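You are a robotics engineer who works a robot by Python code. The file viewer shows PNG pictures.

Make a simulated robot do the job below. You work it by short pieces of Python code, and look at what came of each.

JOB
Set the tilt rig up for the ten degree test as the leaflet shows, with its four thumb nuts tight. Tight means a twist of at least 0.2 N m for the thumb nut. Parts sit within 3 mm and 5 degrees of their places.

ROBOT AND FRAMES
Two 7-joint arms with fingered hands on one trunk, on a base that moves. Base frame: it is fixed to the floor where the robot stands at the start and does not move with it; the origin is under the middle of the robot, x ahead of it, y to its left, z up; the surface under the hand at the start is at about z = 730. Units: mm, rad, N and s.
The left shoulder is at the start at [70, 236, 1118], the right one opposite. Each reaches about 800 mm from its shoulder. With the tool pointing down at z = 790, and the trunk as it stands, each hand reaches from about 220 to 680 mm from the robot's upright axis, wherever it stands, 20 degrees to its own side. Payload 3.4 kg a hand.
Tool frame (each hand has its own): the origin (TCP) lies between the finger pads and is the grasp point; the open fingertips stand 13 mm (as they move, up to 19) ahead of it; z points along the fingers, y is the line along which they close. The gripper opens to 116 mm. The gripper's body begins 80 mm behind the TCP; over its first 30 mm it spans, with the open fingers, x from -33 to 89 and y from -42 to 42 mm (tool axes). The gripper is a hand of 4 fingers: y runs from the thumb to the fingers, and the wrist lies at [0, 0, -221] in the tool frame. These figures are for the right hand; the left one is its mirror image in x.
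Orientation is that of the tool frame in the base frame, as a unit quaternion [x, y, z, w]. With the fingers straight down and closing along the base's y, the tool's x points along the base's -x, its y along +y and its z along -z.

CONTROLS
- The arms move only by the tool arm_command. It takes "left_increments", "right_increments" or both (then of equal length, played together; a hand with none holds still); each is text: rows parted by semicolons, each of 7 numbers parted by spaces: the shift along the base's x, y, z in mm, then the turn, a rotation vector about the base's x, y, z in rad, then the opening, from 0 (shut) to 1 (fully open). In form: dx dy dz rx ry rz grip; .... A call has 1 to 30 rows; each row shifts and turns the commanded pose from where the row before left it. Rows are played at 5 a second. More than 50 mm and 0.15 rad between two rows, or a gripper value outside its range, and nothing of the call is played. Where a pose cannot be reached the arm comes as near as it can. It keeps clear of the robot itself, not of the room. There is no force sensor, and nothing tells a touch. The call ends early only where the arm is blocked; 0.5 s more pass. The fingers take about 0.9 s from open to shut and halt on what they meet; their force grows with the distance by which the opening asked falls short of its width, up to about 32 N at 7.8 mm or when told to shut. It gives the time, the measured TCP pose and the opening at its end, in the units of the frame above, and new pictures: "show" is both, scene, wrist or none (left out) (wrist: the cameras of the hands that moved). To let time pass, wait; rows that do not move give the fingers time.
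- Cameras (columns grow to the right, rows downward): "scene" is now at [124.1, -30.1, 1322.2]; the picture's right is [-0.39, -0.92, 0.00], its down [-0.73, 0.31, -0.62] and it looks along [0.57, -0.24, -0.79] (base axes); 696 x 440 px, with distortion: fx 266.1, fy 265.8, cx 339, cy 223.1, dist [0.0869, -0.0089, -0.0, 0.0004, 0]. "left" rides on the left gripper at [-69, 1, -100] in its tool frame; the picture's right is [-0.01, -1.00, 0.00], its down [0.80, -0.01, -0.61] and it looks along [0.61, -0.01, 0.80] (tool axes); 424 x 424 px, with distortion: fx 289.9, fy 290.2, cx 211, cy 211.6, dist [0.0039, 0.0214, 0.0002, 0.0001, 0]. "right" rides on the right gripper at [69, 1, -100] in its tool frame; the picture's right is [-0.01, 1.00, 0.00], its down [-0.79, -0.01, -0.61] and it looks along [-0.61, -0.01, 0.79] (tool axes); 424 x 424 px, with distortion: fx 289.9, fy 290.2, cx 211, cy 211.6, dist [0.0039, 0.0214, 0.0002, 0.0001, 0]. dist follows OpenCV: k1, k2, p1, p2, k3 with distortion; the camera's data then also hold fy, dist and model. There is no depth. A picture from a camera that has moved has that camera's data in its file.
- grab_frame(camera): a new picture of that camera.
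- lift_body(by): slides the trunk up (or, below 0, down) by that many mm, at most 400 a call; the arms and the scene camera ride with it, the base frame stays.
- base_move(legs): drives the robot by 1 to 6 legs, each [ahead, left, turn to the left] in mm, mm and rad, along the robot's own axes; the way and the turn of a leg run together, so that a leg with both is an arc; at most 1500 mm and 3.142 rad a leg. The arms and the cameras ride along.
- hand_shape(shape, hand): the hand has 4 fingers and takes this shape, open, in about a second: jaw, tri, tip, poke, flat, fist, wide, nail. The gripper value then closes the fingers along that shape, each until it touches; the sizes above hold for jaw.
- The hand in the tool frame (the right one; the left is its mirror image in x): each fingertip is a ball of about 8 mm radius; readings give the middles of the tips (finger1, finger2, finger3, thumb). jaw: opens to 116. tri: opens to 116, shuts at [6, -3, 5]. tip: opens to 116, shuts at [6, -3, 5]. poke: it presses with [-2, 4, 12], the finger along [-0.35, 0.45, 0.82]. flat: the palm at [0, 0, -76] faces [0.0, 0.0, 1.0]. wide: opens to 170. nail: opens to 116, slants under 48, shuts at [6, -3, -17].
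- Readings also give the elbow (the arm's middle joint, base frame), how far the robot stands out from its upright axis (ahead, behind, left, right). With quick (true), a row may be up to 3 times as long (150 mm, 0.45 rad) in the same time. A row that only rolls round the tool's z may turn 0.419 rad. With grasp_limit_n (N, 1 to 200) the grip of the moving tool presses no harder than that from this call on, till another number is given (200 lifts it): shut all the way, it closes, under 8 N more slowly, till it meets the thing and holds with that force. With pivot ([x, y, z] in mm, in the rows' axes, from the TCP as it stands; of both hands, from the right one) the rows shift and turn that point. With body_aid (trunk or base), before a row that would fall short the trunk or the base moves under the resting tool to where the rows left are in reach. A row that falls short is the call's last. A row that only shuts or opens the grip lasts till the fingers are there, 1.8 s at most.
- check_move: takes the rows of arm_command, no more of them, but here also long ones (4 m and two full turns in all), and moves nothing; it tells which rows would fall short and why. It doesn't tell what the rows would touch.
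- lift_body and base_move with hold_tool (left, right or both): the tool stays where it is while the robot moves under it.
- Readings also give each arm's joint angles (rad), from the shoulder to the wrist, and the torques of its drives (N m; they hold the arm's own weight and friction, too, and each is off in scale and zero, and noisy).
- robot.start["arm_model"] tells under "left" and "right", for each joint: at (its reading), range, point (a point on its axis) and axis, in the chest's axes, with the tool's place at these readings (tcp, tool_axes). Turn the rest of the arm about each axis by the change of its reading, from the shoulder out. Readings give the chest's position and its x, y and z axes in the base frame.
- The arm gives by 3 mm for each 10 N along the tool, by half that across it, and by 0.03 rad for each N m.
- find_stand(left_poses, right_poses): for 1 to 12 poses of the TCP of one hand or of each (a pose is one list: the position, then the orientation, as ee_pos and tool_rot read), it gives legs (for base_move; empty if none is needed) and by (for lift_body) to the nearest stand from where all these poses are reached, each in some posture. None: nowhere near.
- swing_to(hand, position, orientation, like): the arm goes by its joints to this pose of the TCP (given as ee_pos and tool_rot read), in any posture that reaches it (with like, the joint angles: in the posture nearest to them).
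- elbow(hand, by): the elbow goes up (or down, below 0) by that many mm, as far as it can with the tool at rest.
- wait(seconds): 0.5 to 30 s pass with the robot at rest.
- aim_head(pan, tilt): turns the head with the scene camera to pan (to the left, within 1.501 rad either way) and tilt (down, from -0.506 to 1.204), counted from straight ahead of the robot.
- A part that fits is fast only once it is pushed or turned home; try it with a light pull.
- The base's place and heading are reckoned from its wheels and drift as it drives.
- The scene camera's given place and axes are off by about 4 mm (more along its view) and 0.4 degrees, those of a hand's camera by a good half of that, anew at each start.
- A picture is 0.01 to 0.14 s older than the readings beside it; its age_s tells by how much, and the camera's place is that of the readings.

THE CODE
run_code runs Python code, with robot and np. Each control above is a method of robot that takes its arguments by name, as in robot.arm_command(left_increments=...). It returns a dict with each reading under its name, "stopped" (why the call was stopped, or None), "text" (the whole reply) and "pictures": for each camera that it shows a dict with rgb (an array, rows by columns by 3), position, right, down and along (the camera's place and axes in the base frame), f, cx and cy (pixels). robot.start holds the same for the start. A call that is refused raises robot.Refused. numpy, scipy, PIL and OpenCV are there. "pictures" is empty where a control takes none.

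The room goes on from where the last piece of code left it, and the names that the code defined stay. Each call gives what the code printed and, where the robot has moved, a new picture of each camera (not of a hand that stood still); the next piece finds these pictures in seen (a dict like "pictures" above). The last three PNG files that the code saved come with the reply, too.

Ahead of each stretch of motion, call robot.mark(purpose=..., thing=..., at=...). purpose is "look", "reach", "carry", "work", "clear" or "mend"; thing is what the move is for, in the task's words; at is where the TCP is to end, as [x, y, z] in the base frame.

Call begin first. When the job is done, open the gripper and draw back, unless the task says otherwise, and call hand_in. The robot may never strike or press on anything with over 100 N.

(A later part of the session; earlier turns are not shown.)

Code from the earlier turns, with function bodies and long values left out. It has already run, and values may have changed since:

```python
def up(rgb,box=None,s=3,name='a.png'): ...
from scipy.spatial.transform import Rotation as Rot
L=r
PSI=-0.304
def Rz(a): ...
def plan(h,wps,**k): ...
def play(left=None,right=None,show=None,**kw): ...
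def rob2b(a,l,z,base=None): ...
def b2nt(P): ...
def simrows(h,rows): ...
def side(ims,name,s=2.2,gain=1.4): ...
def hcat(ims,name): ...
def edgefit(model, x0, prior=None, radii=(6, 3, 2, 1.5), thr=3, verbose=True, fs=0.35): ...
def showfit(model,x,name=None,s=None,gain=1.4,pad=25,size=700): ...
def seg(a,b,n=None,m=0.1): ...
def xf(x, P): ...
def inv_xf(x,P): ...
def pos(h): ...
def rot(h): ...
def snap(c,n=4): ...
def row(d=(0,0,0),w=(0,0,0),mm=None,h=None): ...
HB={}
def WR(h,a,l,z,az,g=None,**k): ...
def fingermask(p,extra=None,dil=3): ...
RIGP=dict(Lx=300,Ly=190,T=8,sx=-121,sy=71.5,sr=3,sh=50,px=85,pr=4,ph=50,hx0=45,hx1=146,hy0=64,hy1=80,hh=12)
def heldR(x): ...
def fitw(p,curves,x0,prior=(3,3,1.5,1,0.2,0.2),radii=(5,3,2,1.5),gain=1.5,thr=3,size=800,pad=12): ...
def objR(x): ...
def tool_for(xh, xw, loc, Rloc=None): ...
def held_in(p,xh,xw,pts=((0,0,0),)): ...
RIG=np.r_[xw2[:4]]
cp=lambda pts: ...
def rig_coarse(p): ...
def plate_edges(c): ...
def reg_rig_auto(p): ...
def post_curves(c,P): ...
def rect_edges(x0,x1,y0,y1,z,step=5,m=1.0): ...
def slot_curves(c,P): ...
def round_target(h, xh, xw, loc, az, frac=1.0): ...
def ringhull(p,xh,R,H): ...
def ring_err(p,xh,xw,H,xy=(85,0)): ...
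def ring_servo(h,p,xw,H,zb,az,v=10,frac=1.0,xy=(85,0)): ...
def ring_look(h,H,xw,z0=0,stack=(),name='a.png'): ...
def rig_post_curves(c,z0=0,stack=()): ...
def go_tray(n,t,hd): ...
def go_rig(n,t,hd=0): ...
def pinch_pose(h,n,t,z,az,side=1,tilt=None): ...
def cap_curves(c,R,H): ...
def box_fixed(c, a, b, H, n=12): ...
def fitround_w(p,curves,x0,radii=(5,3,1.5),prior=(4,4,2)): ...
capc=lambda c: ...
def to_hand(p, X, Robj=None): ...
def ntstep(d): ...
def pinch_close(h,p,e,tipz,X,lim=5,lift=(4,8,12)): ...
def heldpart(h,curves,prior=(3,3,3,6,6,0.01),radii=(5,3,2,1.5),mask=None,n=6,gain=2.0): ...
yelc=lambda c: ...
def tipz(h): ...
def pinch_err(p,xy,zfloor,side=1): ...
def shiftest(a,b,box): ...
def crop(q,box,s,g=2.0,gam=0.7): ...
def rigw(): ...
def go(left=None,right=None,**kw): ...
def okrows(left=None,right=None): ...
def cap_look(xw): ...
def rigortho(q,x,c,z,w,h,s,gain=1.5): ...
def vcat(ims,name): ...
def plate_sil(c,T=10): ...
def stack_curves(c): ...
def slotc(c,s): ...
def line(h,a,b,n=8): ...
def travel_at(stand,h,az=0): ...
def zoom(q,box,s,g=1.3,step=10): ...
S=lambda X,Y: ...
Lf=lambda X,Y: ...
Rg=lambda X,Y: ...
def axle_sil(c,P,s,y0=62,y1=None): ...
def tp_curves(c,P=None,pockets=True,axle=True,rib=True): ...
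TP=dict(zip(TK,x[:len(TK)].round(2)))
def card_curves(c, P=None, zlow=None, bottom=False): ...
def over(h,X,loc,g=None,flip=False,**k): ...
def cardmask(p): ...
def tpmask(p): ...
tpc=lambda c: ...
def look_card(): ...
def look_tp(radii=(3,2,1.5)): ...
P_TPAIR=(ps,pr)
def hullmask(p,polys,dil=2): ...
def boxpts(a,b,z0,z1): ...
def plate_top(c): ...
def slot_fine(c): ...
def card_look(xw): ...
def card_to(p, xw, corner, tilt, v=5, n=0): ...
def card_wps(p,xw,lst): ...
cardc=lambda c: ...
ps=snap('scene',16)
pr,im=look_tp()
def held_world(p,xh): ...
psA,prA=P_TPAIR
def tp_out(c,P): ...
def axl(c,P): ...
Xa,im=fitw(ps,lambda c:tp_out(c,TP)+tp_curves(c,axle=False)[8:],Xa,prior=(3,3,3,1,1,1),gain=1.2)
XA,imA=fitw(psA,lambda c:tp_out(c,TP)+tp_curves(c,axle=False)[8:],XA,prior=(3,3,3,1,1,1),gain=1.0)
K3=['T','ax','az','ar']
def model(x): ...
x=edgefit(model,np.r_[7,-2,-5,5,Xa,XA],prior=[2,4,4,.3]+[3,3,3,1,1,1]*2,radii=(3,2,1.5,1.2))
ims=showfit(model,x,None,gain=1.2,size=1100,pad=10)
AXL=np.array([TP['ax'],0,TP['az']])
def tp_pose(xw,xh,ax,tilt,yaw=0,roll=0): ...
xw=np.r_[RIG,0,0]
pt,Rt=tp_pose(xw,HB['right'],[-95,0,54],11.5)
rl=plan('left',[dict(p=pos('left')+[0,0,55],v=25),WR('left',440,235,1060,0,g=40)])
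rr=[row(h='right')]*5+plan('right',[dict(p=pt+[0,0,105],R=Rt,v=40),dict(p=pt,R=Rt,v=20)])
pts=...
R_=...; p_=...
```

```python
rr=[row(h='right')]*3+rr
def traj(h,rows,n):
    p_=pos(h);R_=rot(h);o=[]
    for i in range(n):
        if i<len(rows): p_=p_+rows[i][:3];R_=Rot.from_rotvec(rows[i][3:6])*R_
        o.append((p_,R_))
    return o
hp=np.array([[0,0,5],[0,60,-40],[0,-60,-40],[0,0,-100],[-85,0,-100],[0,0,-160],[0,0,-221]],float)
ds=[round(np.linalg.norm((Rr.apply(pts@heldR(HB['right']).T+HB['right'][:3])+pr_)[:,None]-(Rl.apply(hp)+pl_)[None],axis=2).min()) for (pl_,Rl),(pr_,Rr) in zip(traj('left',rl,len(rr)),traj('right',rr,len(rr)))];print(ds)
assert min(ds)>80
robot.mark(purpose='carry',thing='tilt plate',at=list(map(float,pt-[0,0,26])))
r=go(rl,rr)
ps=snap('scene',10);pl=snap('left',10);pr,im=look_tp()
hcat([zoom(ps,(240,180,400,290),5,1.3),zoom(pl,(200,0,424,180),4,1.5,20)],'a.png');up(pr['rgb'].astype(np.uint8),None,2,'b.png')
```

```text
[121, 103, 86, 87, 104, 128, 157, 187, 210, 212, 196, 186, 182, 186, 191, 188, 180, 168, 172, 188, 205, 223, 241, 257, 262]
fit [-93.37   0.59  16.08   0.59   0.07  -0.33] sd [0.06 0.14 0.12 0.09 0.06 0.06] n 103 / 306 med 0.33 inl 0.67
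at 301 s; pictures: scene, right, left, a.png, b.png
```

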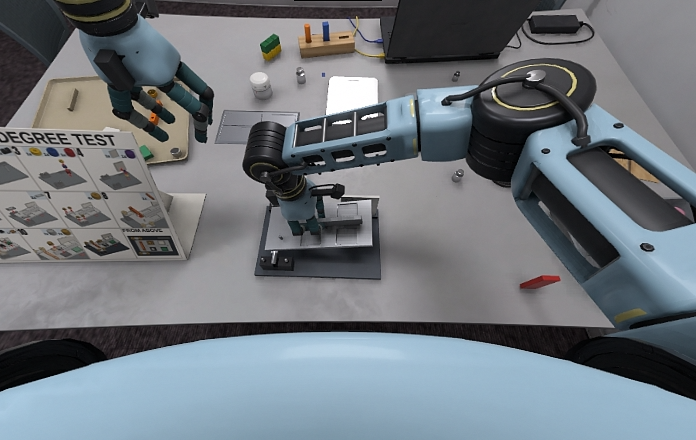

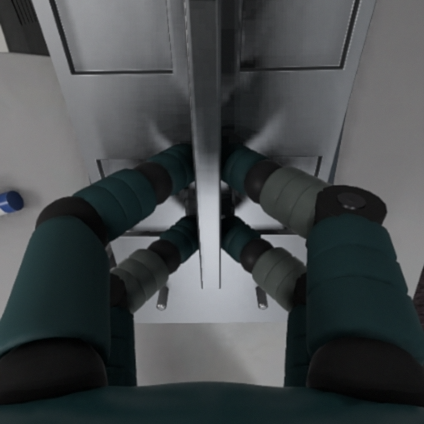

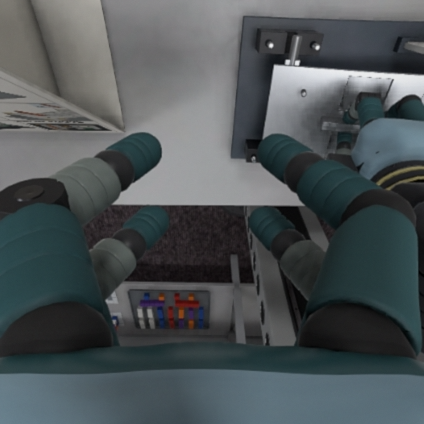

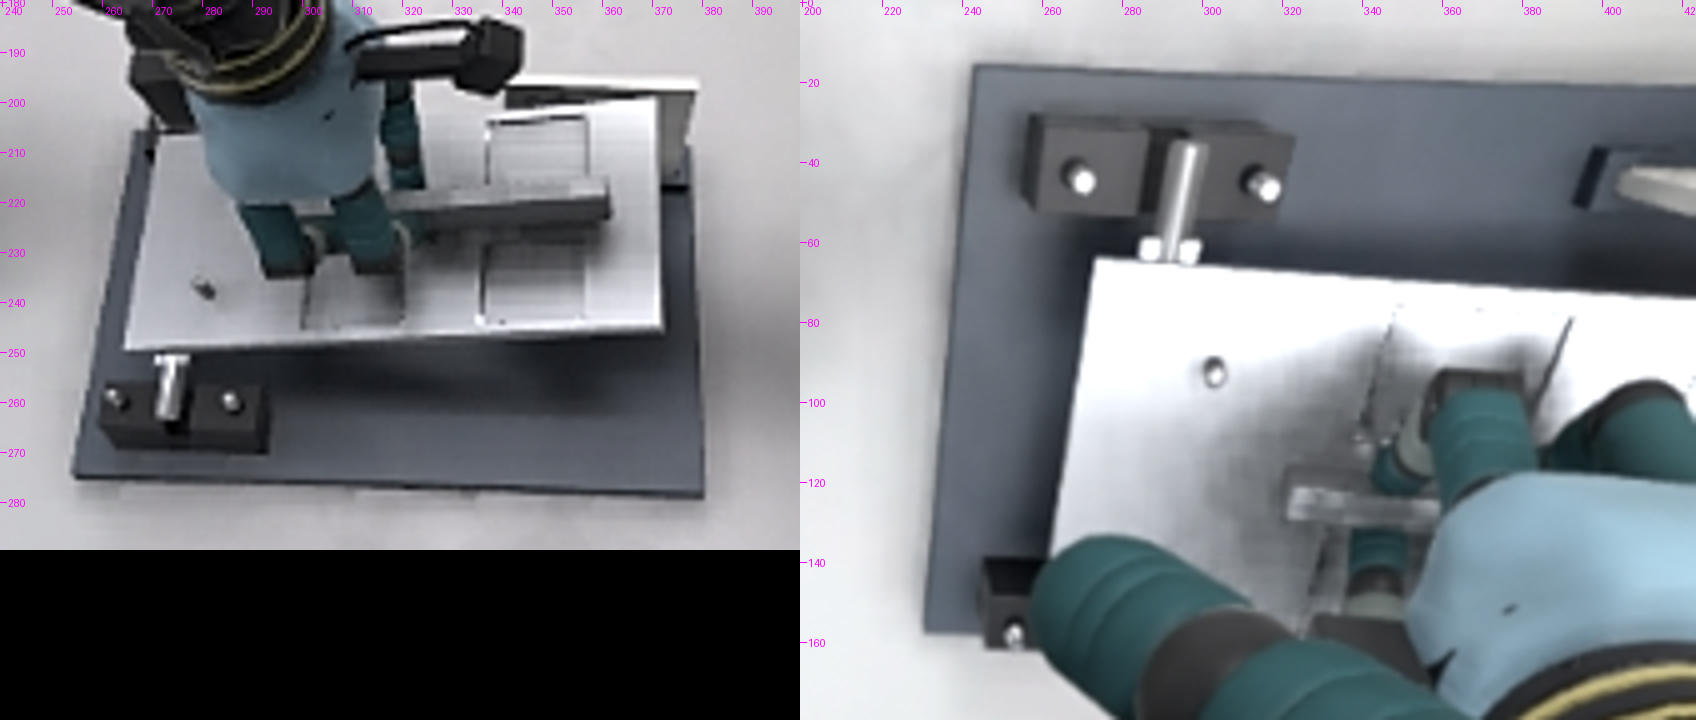

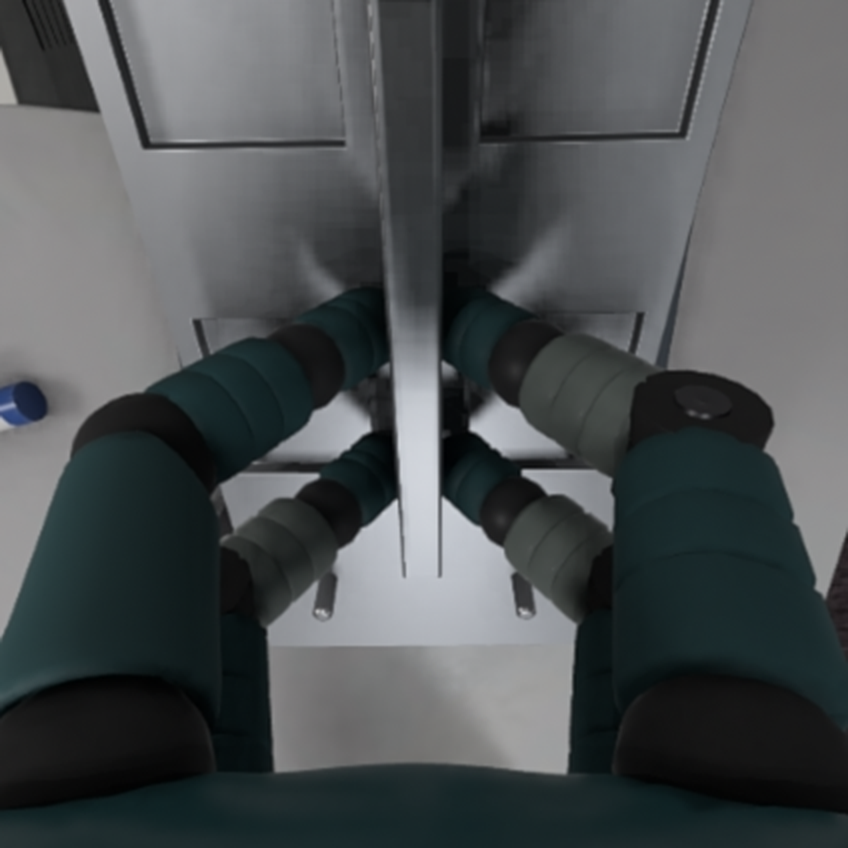

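```python
def tp_rel(u,C):
    # u: axle centre (rig), tilt, yaw, roll -> rig-frame points
    Rl=Rz(np.radians(u[4]))*Rot.from_rotvec([np.radians(u[5]),0,0])*Rot.from_rotvec([0,-np.radians(u[3]),0])
    return Rl.apply(np.asarray(C,float)-AXL)+u[:3]
def tp_cam(u,c):
    Rl=Rz(np.radians(u[4]))*Rot.from_rotvec([np.radians(u[5]),0,0])*Rot.from_rotvec([0,-np.radians(u[3]),0])
    return Rl.inv().apply(c-u[:3])+AXL
def axl1(c,s): return [C+[TP['ax'],0,0] for C in axle_sil(c-[TP['ax'],0,0],TP,s,63,80)]
def tpfit(ps,pl,u,XS,radii=(3,2,1.5,1.2)):
    a_,b_=RIGP['Lx']/2,RIGP['Ly']/2;x0,x1,hw=TP['x0'],TP['x1'],55
    def model(x):
        u=x[:6];Xs=x[6:12];Xl=x[12:18];out=[]
        c=tp_cam(u,inv_xf(Xs,ps['position']))
        out+=[(ps,xf(Xs,C)) for C in [seg([-a_,-b_,-10],[a_,-b_,-10],50,0.02),seg([-a_,-b_,-10],[-a_,70,-10],30,0.03),seg([a_,-b_,0],[a_,50,0],30,0.03)]]
        out+=[(ps,xf(Xs,tp_rel(u,C))) for C in [seg([12,-hw,-7],[x1,-hw,-7],40,0.03),seg([x0,-hw,0],[x0,30,0],16),seg([x1,-hw,0],[x1,30,0],16),seg([165,hw,0],[x1,hw,0],10)]+axl1(c,-1)]
        c=tp_cam(u,inv_xf(Xl,pl['position']))
        out+=[(pl,xf(Xl,C)) for C in [seg([-a_,b_,0],[50,b_,0],40,0.02),seg([-a_,-b_,-10],[-a_,b_,-10],40,0.03),seg([-a_,-b_,0],[-135,-b_,0],4),seg([-100.5,62,36],[-100.5,82,36],6),seg([-131,61,36],[-101,61,36],6)]]
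        out+=[(pl,xf(Xl,tp_rel(u,C))) for C in [seg([x0,hw,0],[120,hw,0],30,0.03),seg([x0,-25,0],[x0,hw,0],16)]+axl1(c,1)]
        return out
    x=edgefit(model,np.r_[u,XS['scene'],XS['left']],prior=[3,3,3,1,1,1]+[2,2,0.8,.5,.2,.2]+[3,3,1.2,.7,.3,.3],radii=radii)
    hcat(showfit(model,x,None,gain=1.3,size=800,pad=10),'a.png');return x[:6],dict(scene=x[6:12],left=x[12:18])
XS=dict(scene=np.r_[RIG,0,0],left=np.r_[RIG,0,0]);pl['mask']=fingermask(pl,dil=3)
u,XS=tpfit(ps,pl,np.array([-95,0,54,11.5,0,0.]),XS)
print('by the right arm',held_in(pr,HB['right'],xw,[AXL]))
```

```text
fit [ -94.01   -0.4    57.47   12.98    0.34    0.07  509.68 -266.66  742.04  -92.17   -0.19    0.08  511.74 -266.63  741.67  -92.04    0.01   -0.23] sd [0.33 0.44 0.83 0.37 0.18 0.68 0.26 0.26 0.71 0.12 0.19 0.16 0.12 0.16 0.98 0.07 0.22 0.22] n 357 / 358 med 0.17 inl 0.83
by the right arm (array([[-96.34,  -0.05,  54.46]]), array([  0.94, -11.25,   0.05]))
at 301 s; pictures: a.png
```

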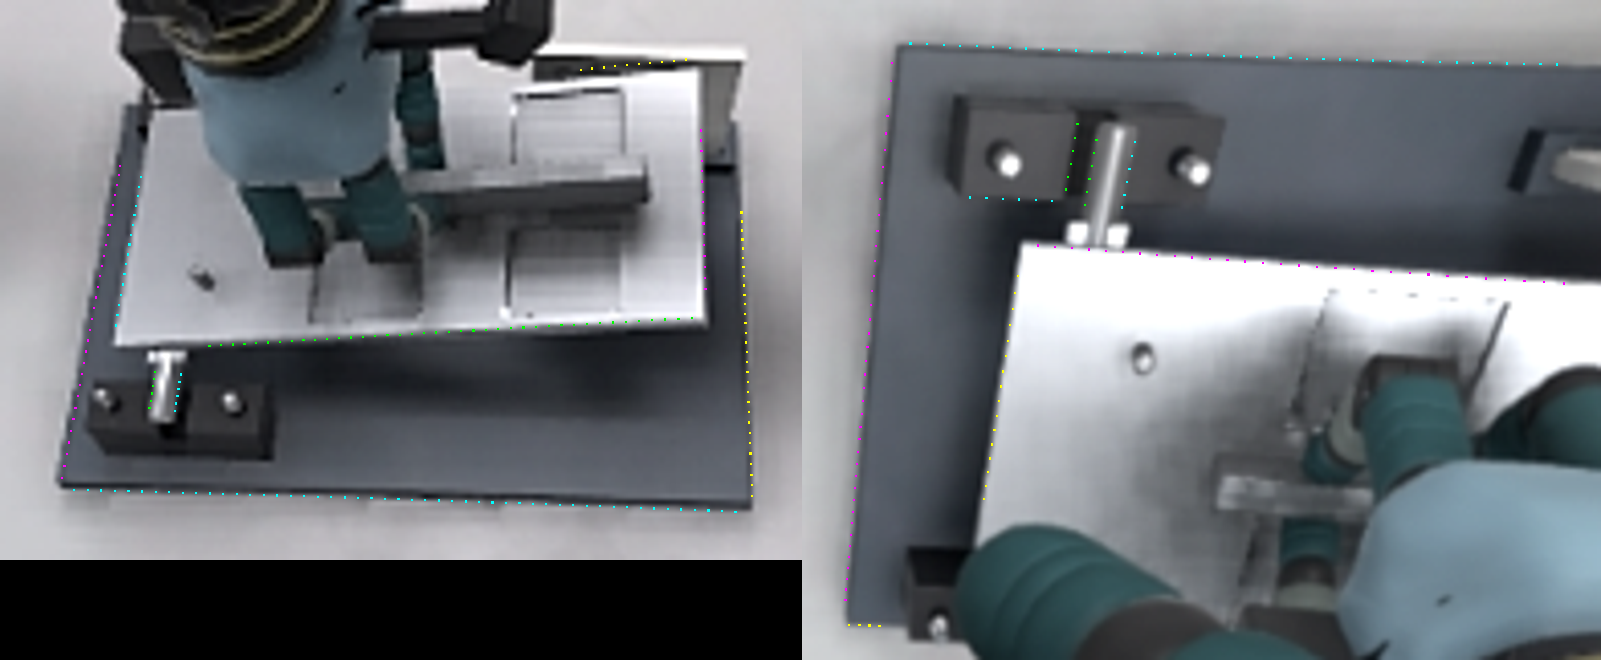

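```python
def tpfit(ps,pl,u,XS,radii=(2,1.5,1.2),pr_=(2,2,1.5,.4,.6,.6)):
    a_,b_=RIGP['Lx']/2,RIGP['Ly']/2;x0,x1,hw=TP['x0'],TP['x1'],55
    def model(x):
        u=x[:6];Xs=x[6:12];Xl=x[12:18];out=[]
        c=tp_cam(u,inv_xf(Xs,ps['position']))
        out+=[(ps,xf(Xs,C)) for C in [seg([-a_,-b_,-10],[a_,-b_,-10],50,0.02),seg([-a_,-b_,0],[-a_,70,0],30,0.03),seg([a_,-b_,0],[a_,50,0],30,0.03)]]
        out+=[(ps,xf(Xs,tp_rel(u,C))) for C in [seg([12,-hw,-7],[x1,-hw,-7],30,0.03),seg([x0,-hw,0],[x0,30,0],16),seg([x1,-hw,0],[x1,30,0],16)]+axl1(c,-1)]
        c=tp_cam(u,inv_xf(Xl,pl['position']))
        out+=[(pl,xf(Xl,C)) for C in [seg([-a_,b_,0],[50,b_,0],40,0.02),seg([-a_,-b_,-10],[-a_,b_,-10],40,0.03),seg([-a_,-b_,0],[-135,-b_,0],4),seg([-100.5,62,36],[-100.5,82,36],6),seg([-131,61,36],[-101,61,36],6)]]
        out+=[(pl,xf(Xl,tp_rel(u,C))) for C in [seg([x0,hw,0],[120,hw,0],30,0.03),seg([x0,-25,0],[x0,hw,0],16)]+axl1(c,1)]
        return out
    x=edgefit(model,np.r_[u,XS['scene'],XS['left']],prior=list(pr_)+[2,2,0.8,.5,.2,.2]+[3,3,1.2,.7,.3,.3],radii=radii)
    hcat(showfit(model,x,None,gain=1.2,size=850,pad=10),'a.png');return x[:6],dict(scene=x[6:12],left=x[12:18])
XS['scene']=np.r_[RIG,0,0]
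u,XS=tpfit(ps,pl,np.array([-95,0,54.5,11.3,0,0.]),XS)
vcat([rigortho(pl,XS['left'],(-95,66),z,90,44,9,1.2) for z in (36,u[2])],'b.png')
```

```text
fit [ -94.28   -0.1    57.67   12.09    0.32   -0.06  509.88 -266.91  741.3   -92.13   -0.27   -0.11  511.78 -266.58  742.51  -92.06    0.24   -0.3 ] sd [0.3  0.39 0.68 0.29 0.16 0.54 0.24 0.18 0.54 0.11 0.18 0.15 0.12 0.16 0.98 0.07 0.23 0.22] n 337 / 338 med 0.14 inl 0.93
at 301 s; pictures: a.png, b.png
```

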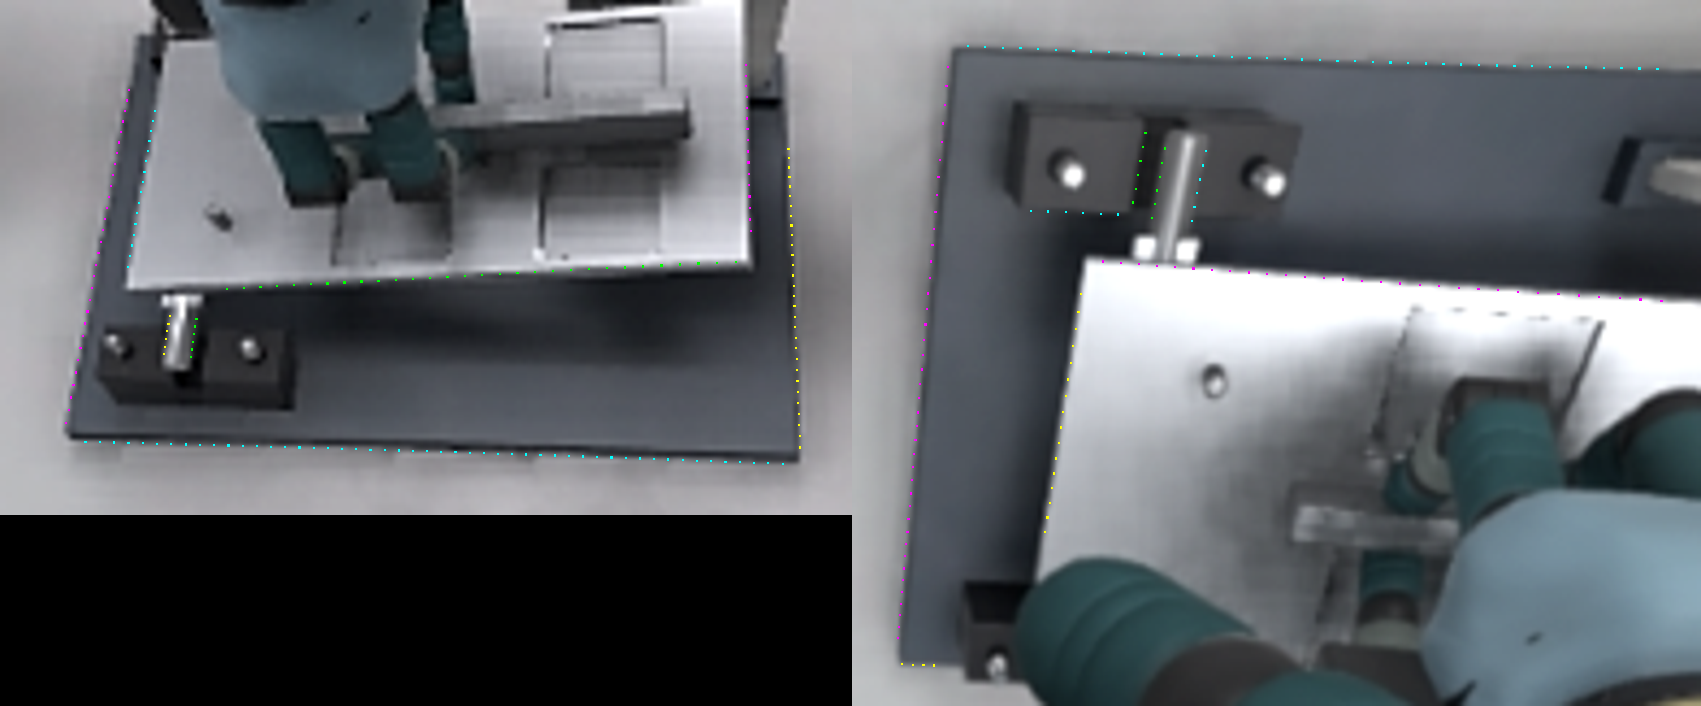

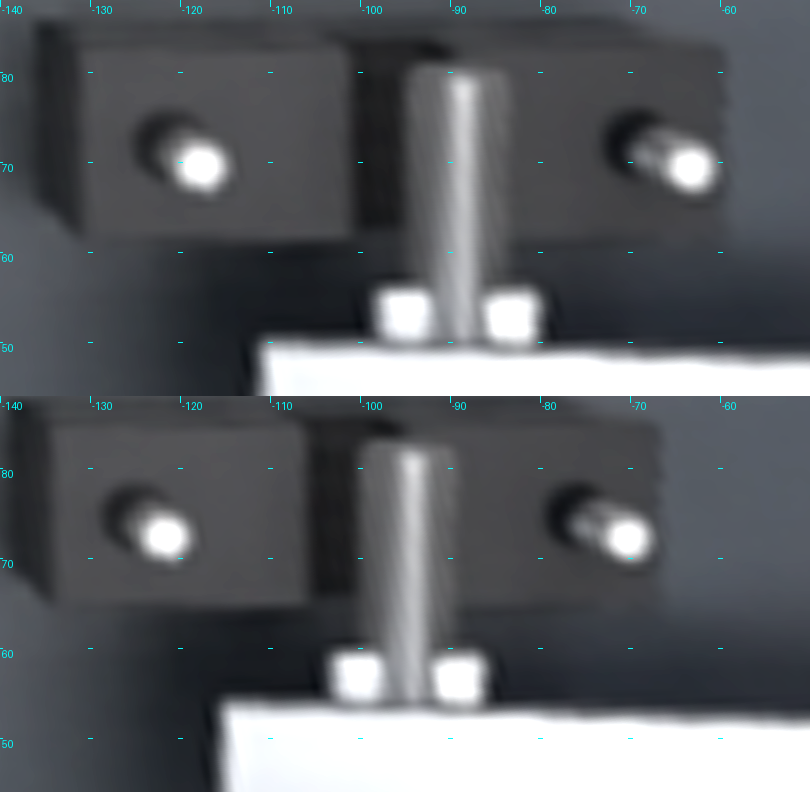

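```python
def tp_step(u,tgt,n=0,v=5):
    # relative move that takes the measured plate pose u to tgt, turning about the axle
    Rg=objR(xw[:4]);mk=lambda u:Rz(np.radians(u[4]))*Rot.from_rotvec([np.radians(u[5]),0,0])*Rot.from_rotvec([0,-np.radians(u[3]),0])
    dR=Rg*mk(tgt)*mk(u).inv()*Rg.inv();A=pos('right')+rot('right').apply(HB['right'][:3]+heldR(HB['right'])@AXL)
    return plan('right',[dict(p=A+Rg.apply(np.array(tgt[:3])-u[:3])+dR.apply(pos('right')-A),R=dR*rot('right'),v=v,n=n)])
ue=np.array([-94.7,-0.1,56.5,11.7,0.25,0.2])
r=play(right=tp_step(ue,[-95.2,0,46,11.7,0,0]))
ps=snap('scene',10);pl=snap('left',10);pl['mask']=fingermask(pl,dil=3);pr,im=look_tp()
u,XS=tpfit(ps,pl,np.array([-95,0,46.5,11.7,0,0.]),XS)
print('by the right arm',held_in(pr,HB['right'],xw,[AXL]))
vcat([rigortho(pl,XS['left'],(-95,66),z,90,44,9,1.2) for z in (36,u[2])],'b.png')
```

```text
fit [-93.34   0.68  16.03   0.53   0.1   -0.32] sd [0.05 0.14 0.12 0.08 0.06 0.06] n 112 / 306 med 0.28 inl 0.71
fit [ -94.86    0.64   47.04   12.16   -0.24    0.14  509.73 -266.96  741.17  -92.17   -0.41   -0.15  511.84 -266.53  742.92  -92.04    0.17   -0.56] sd [0.27 0.37 0.67 0.29 0.16 0.54 0.24 0.18 0.55 0.11 0.19 0.15 0.12 0.16 0.98 0.07 0.23 0.22] n 337 / 338 med 0.14 inl 0.95
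by the right arm (array([[-95.82,   0.13,  44.27]]), array([  0.74, -11.39,  -0.37]))
at 302 s; pictures: scene, right, a.png, b.png
```

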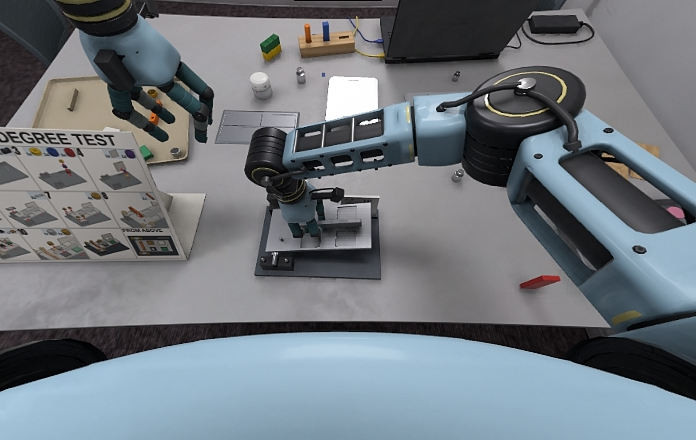

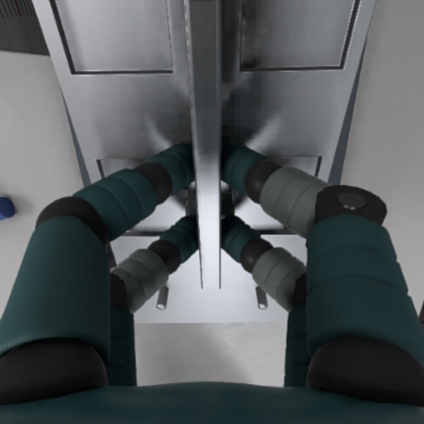

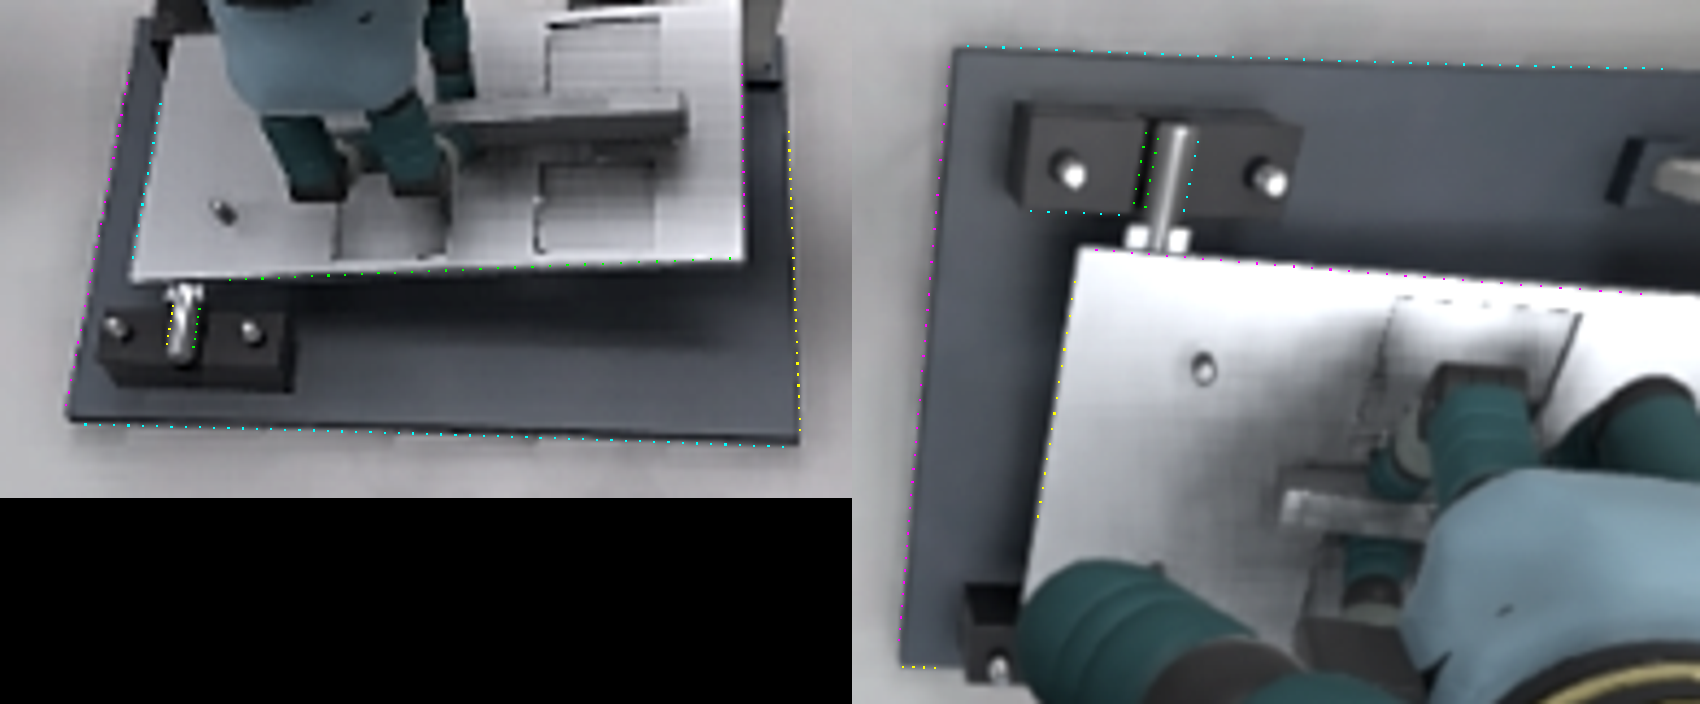

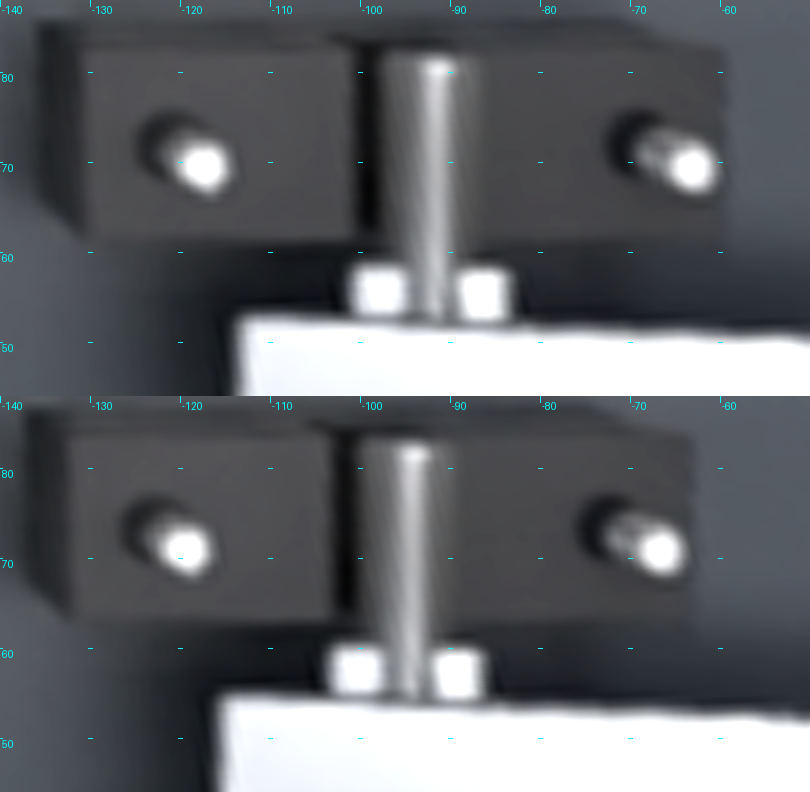

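```python
ue=np.array([-95.1,0.5,45.8,11.8,-0.25,0.3])
r=play(right=tp_step(ue,[-95.1,0,31,11.8,0,0],v=3.5))
ps=snap('scene',10);pl=snap('left',10);pl['mask']=fingermask(pl,dil=3);pr,im=look_tp()
u,XS=tpfit(ps,pl,np.array([-95,0,32,11.8,0,0.]),XS,radii=(3,2,1.5,1.2))
print('by the right arm',held_in(pr,HB['right'],xw,[AXL]))
vcat([rigortho(pl,XS['left'],(-95,66),z,90,44,9,1.2) for z in (36,)]+[rigortho(ps,XS['scene'],(-95,-70),36,90,50,9,1.5)],'b.png')
```

```text
fit [-93.34   0.76  15.62   1.29  -0.13  -0.37] sd [0.05 0.15 0.12 0.08 0.06 0.06] n 114 / 306 med 0.25 inl 0.7
fit [ -95.22    0.74   32.82   12.16   -0.06    0.16  509.71 -266.93  741.24  -92.15   -0.48   -0.15  511.87 -266.53  743.77  -92.06    0.13   -0.55] sd [0.22 0.36 0.64 0.28 0.16 0.54 0.24 0.18 0.54 0.11 0.19 0.15 0.12 0.15 0.91 0.07 0.24 0.21] n 335 / 338 med 0.12 inl 0.93
by the right arm (array([[-96.1 ,   0.12,  30.41]]), array([  0.93, -11.18,  -0.29]))
at 304 s; pictures: scene, right, a.png, b.png
```

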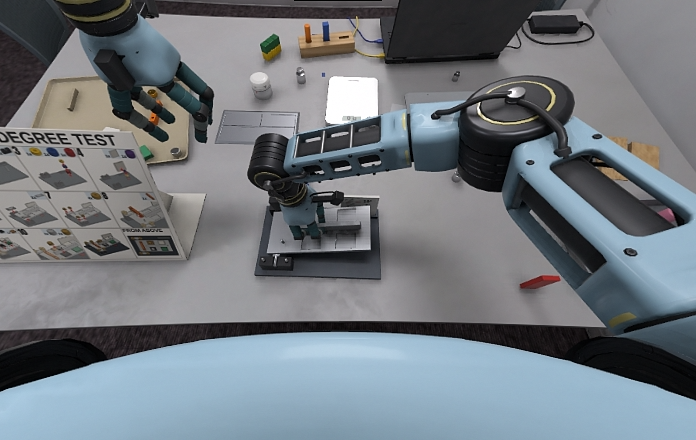

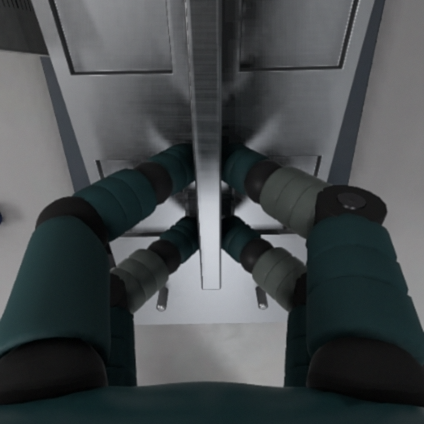

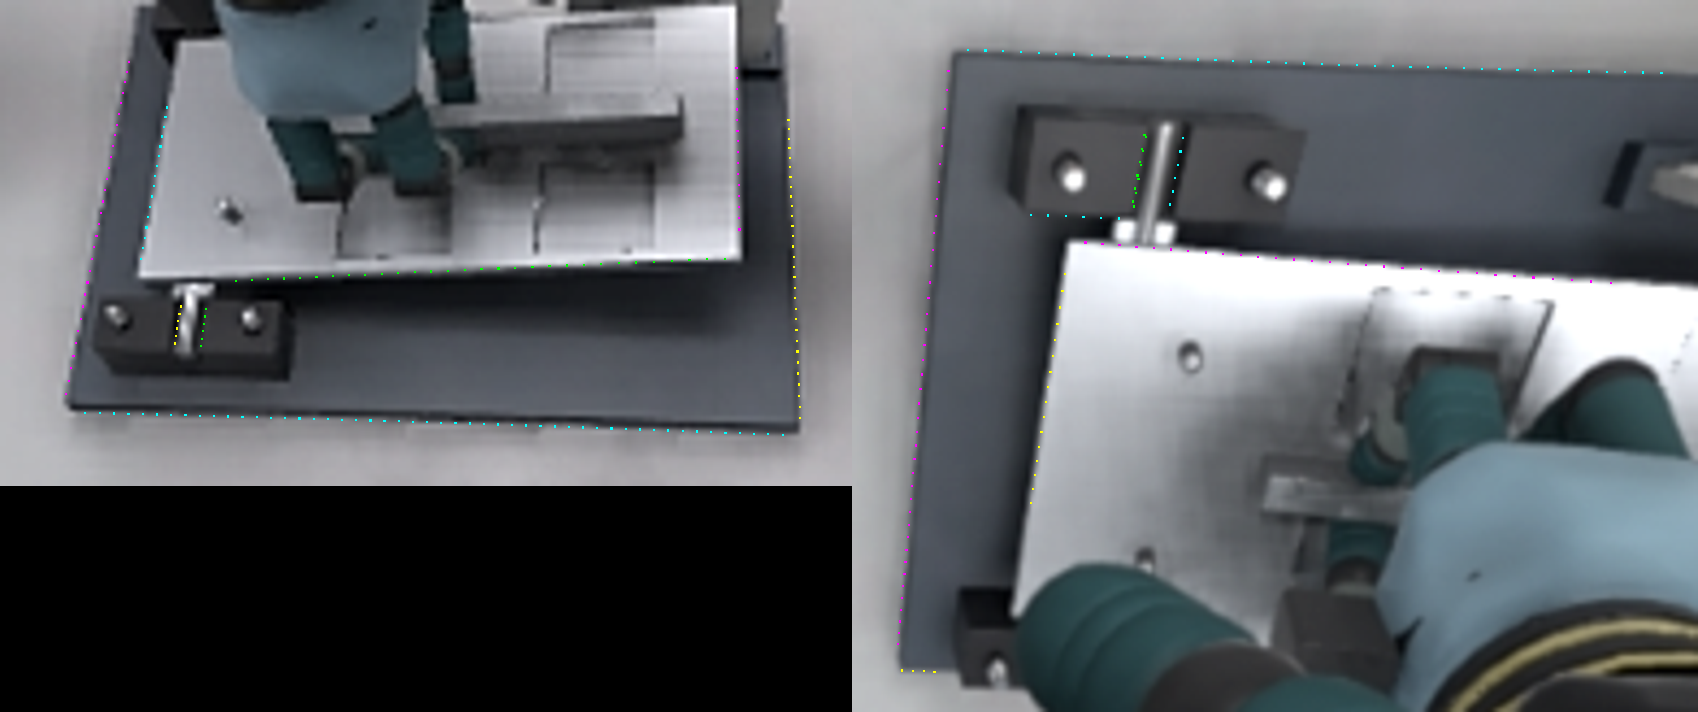

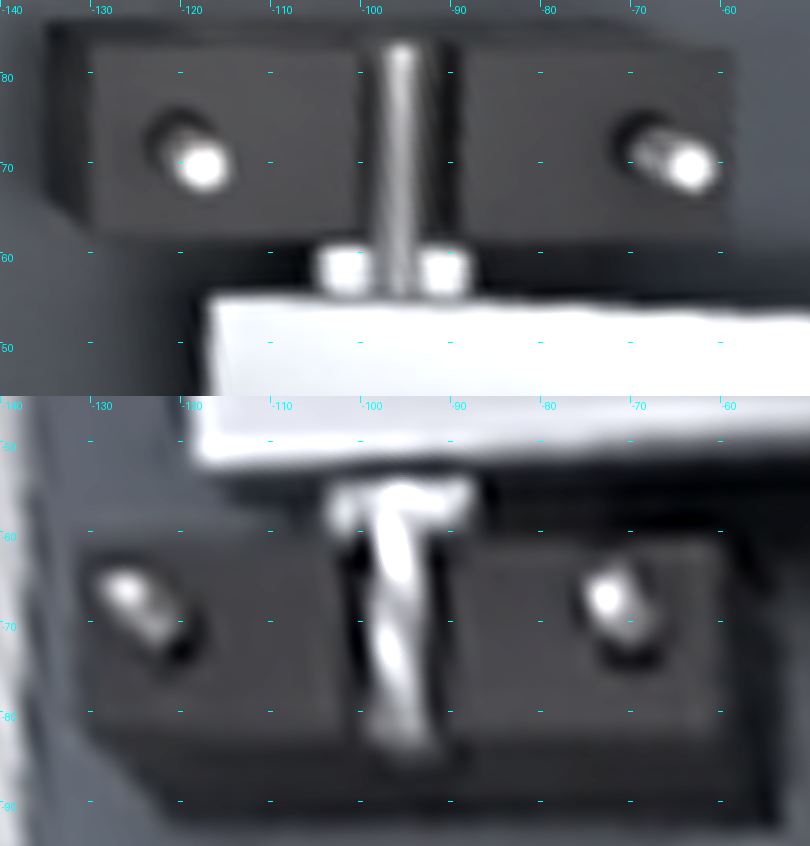

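```python
ue=np.array([-95.1,0.4,31.5,11.6,0,0.2])
r=play(right=tp_step(ue,[-95.1,0,30,9.9,0,0],n=3))
robot.mark(purpose='clear',thing='tilt plate',at=list(map(float,rob2b(400,-200,1080))))
r=play(right=[row(mm=14),row(mm=24),row(mm=30),row(mm=30)]);print(L['right_finger_gap'],L['right_fingertips'])
ps=snap('scene',10);pl=snap('left',10);pl['mask']=fingermask(pl,dil=3);pr,im=look_tp((6,3,2,1.5))
u,XS=tpfit(ps,pl,np.array([-95,0,31.5,10.3,0,0.]),XS,radii=(3,2,1.5,1.2))
print('by the right arm',held_in(pr,HB['right'],xw,[AXL]))
```

```text
33.0 [[18.5, 24.8, 4.0], [-18.8, 22.9, 4.1], [-18.3, -22.6, 4.1], [18.6, -25.9, 5.5]]
fit [-93.49   1.12  14.32   0.45  -0.02  -0.54] sd [0.05 0.12 0.1  0.09 0.05 0.06] n 134 / 306 med 0.23 inl 0.79
fit [ -94.95   -0.35   32.53   10.6     0.34    0.24  509.71 -266.86  741.26  -92.13   -0.54   -0.17  511.89 -266.43  744.23  -92.05    0.13   -0.57] sd [0.24 0.36 0.65 0.29 0.15 0.54 0.24 0.18 0.54 0.11 0.19 0.16 0.12 0.15 0.88 0.07 0.24 0.23] n 331 / 338 med 0.12 inl 0.95
by the right arm (array([[-96.64,  -0.54,  30.68]]), array([ 0.17, -9.81,  0.23]))
at 307 s; pictures: scene, right, a.png
```

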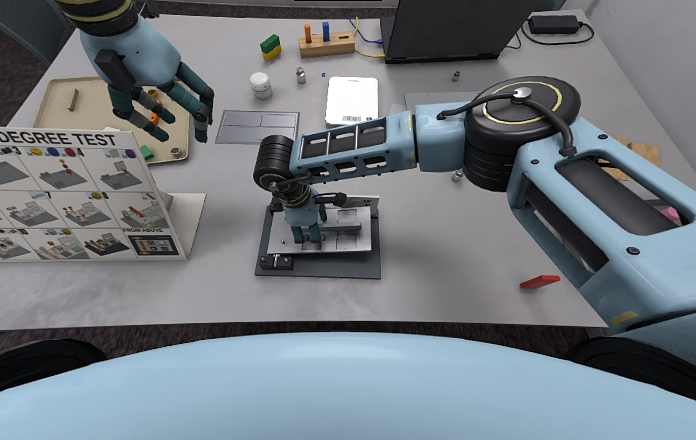

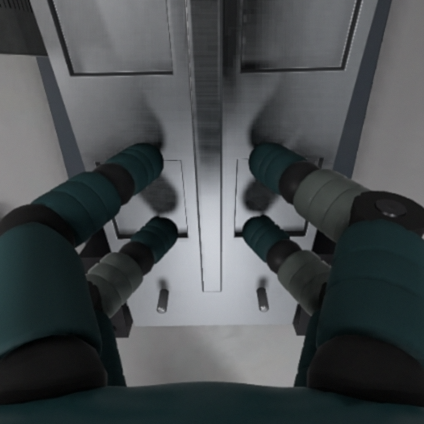

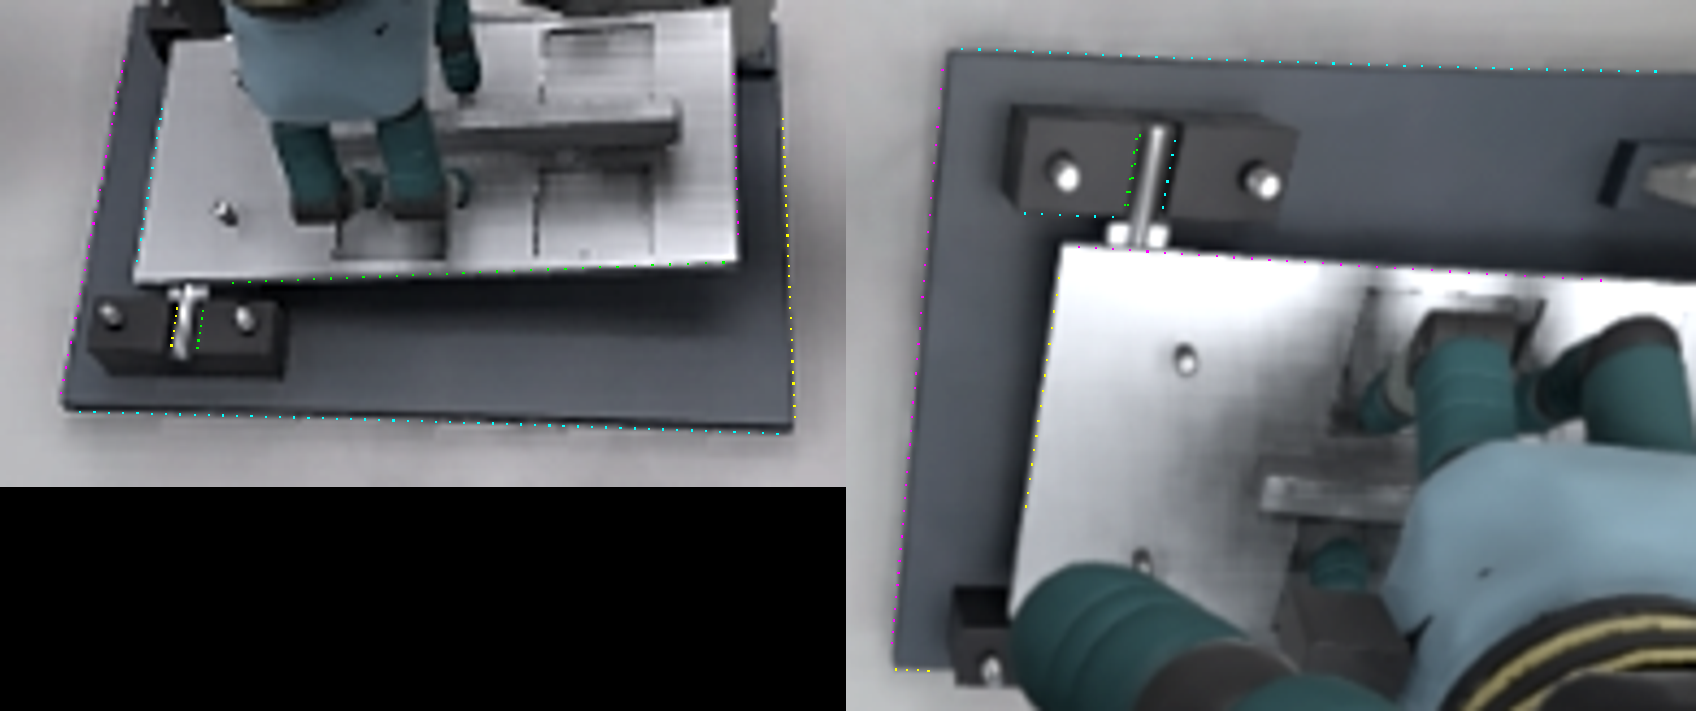

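```python
P_TPSET=pr
rr=plan('right',[dict(p=pos('right')+rot('right').apply([0,0,-70]),v=25),WR('right',400,-200,1080,0,g=34)])
rl=[row(h='left')]*6+plan('left',[WR('left',400,200,1080,0,g=34,v=10)])
r=go(rl,rr)
ps=snap('scene',16);pl=snap('left',12);pr=snap('right',12);P_AFTER5=(ps,pl,pr)
zoom(ps,(240,180,400,290),7,1.2).save('a.png');side([pl,pr],'b.png',gain=1.2)
```

```text
at 312 s; pictures: scene, right, left, a.png, b.png
```

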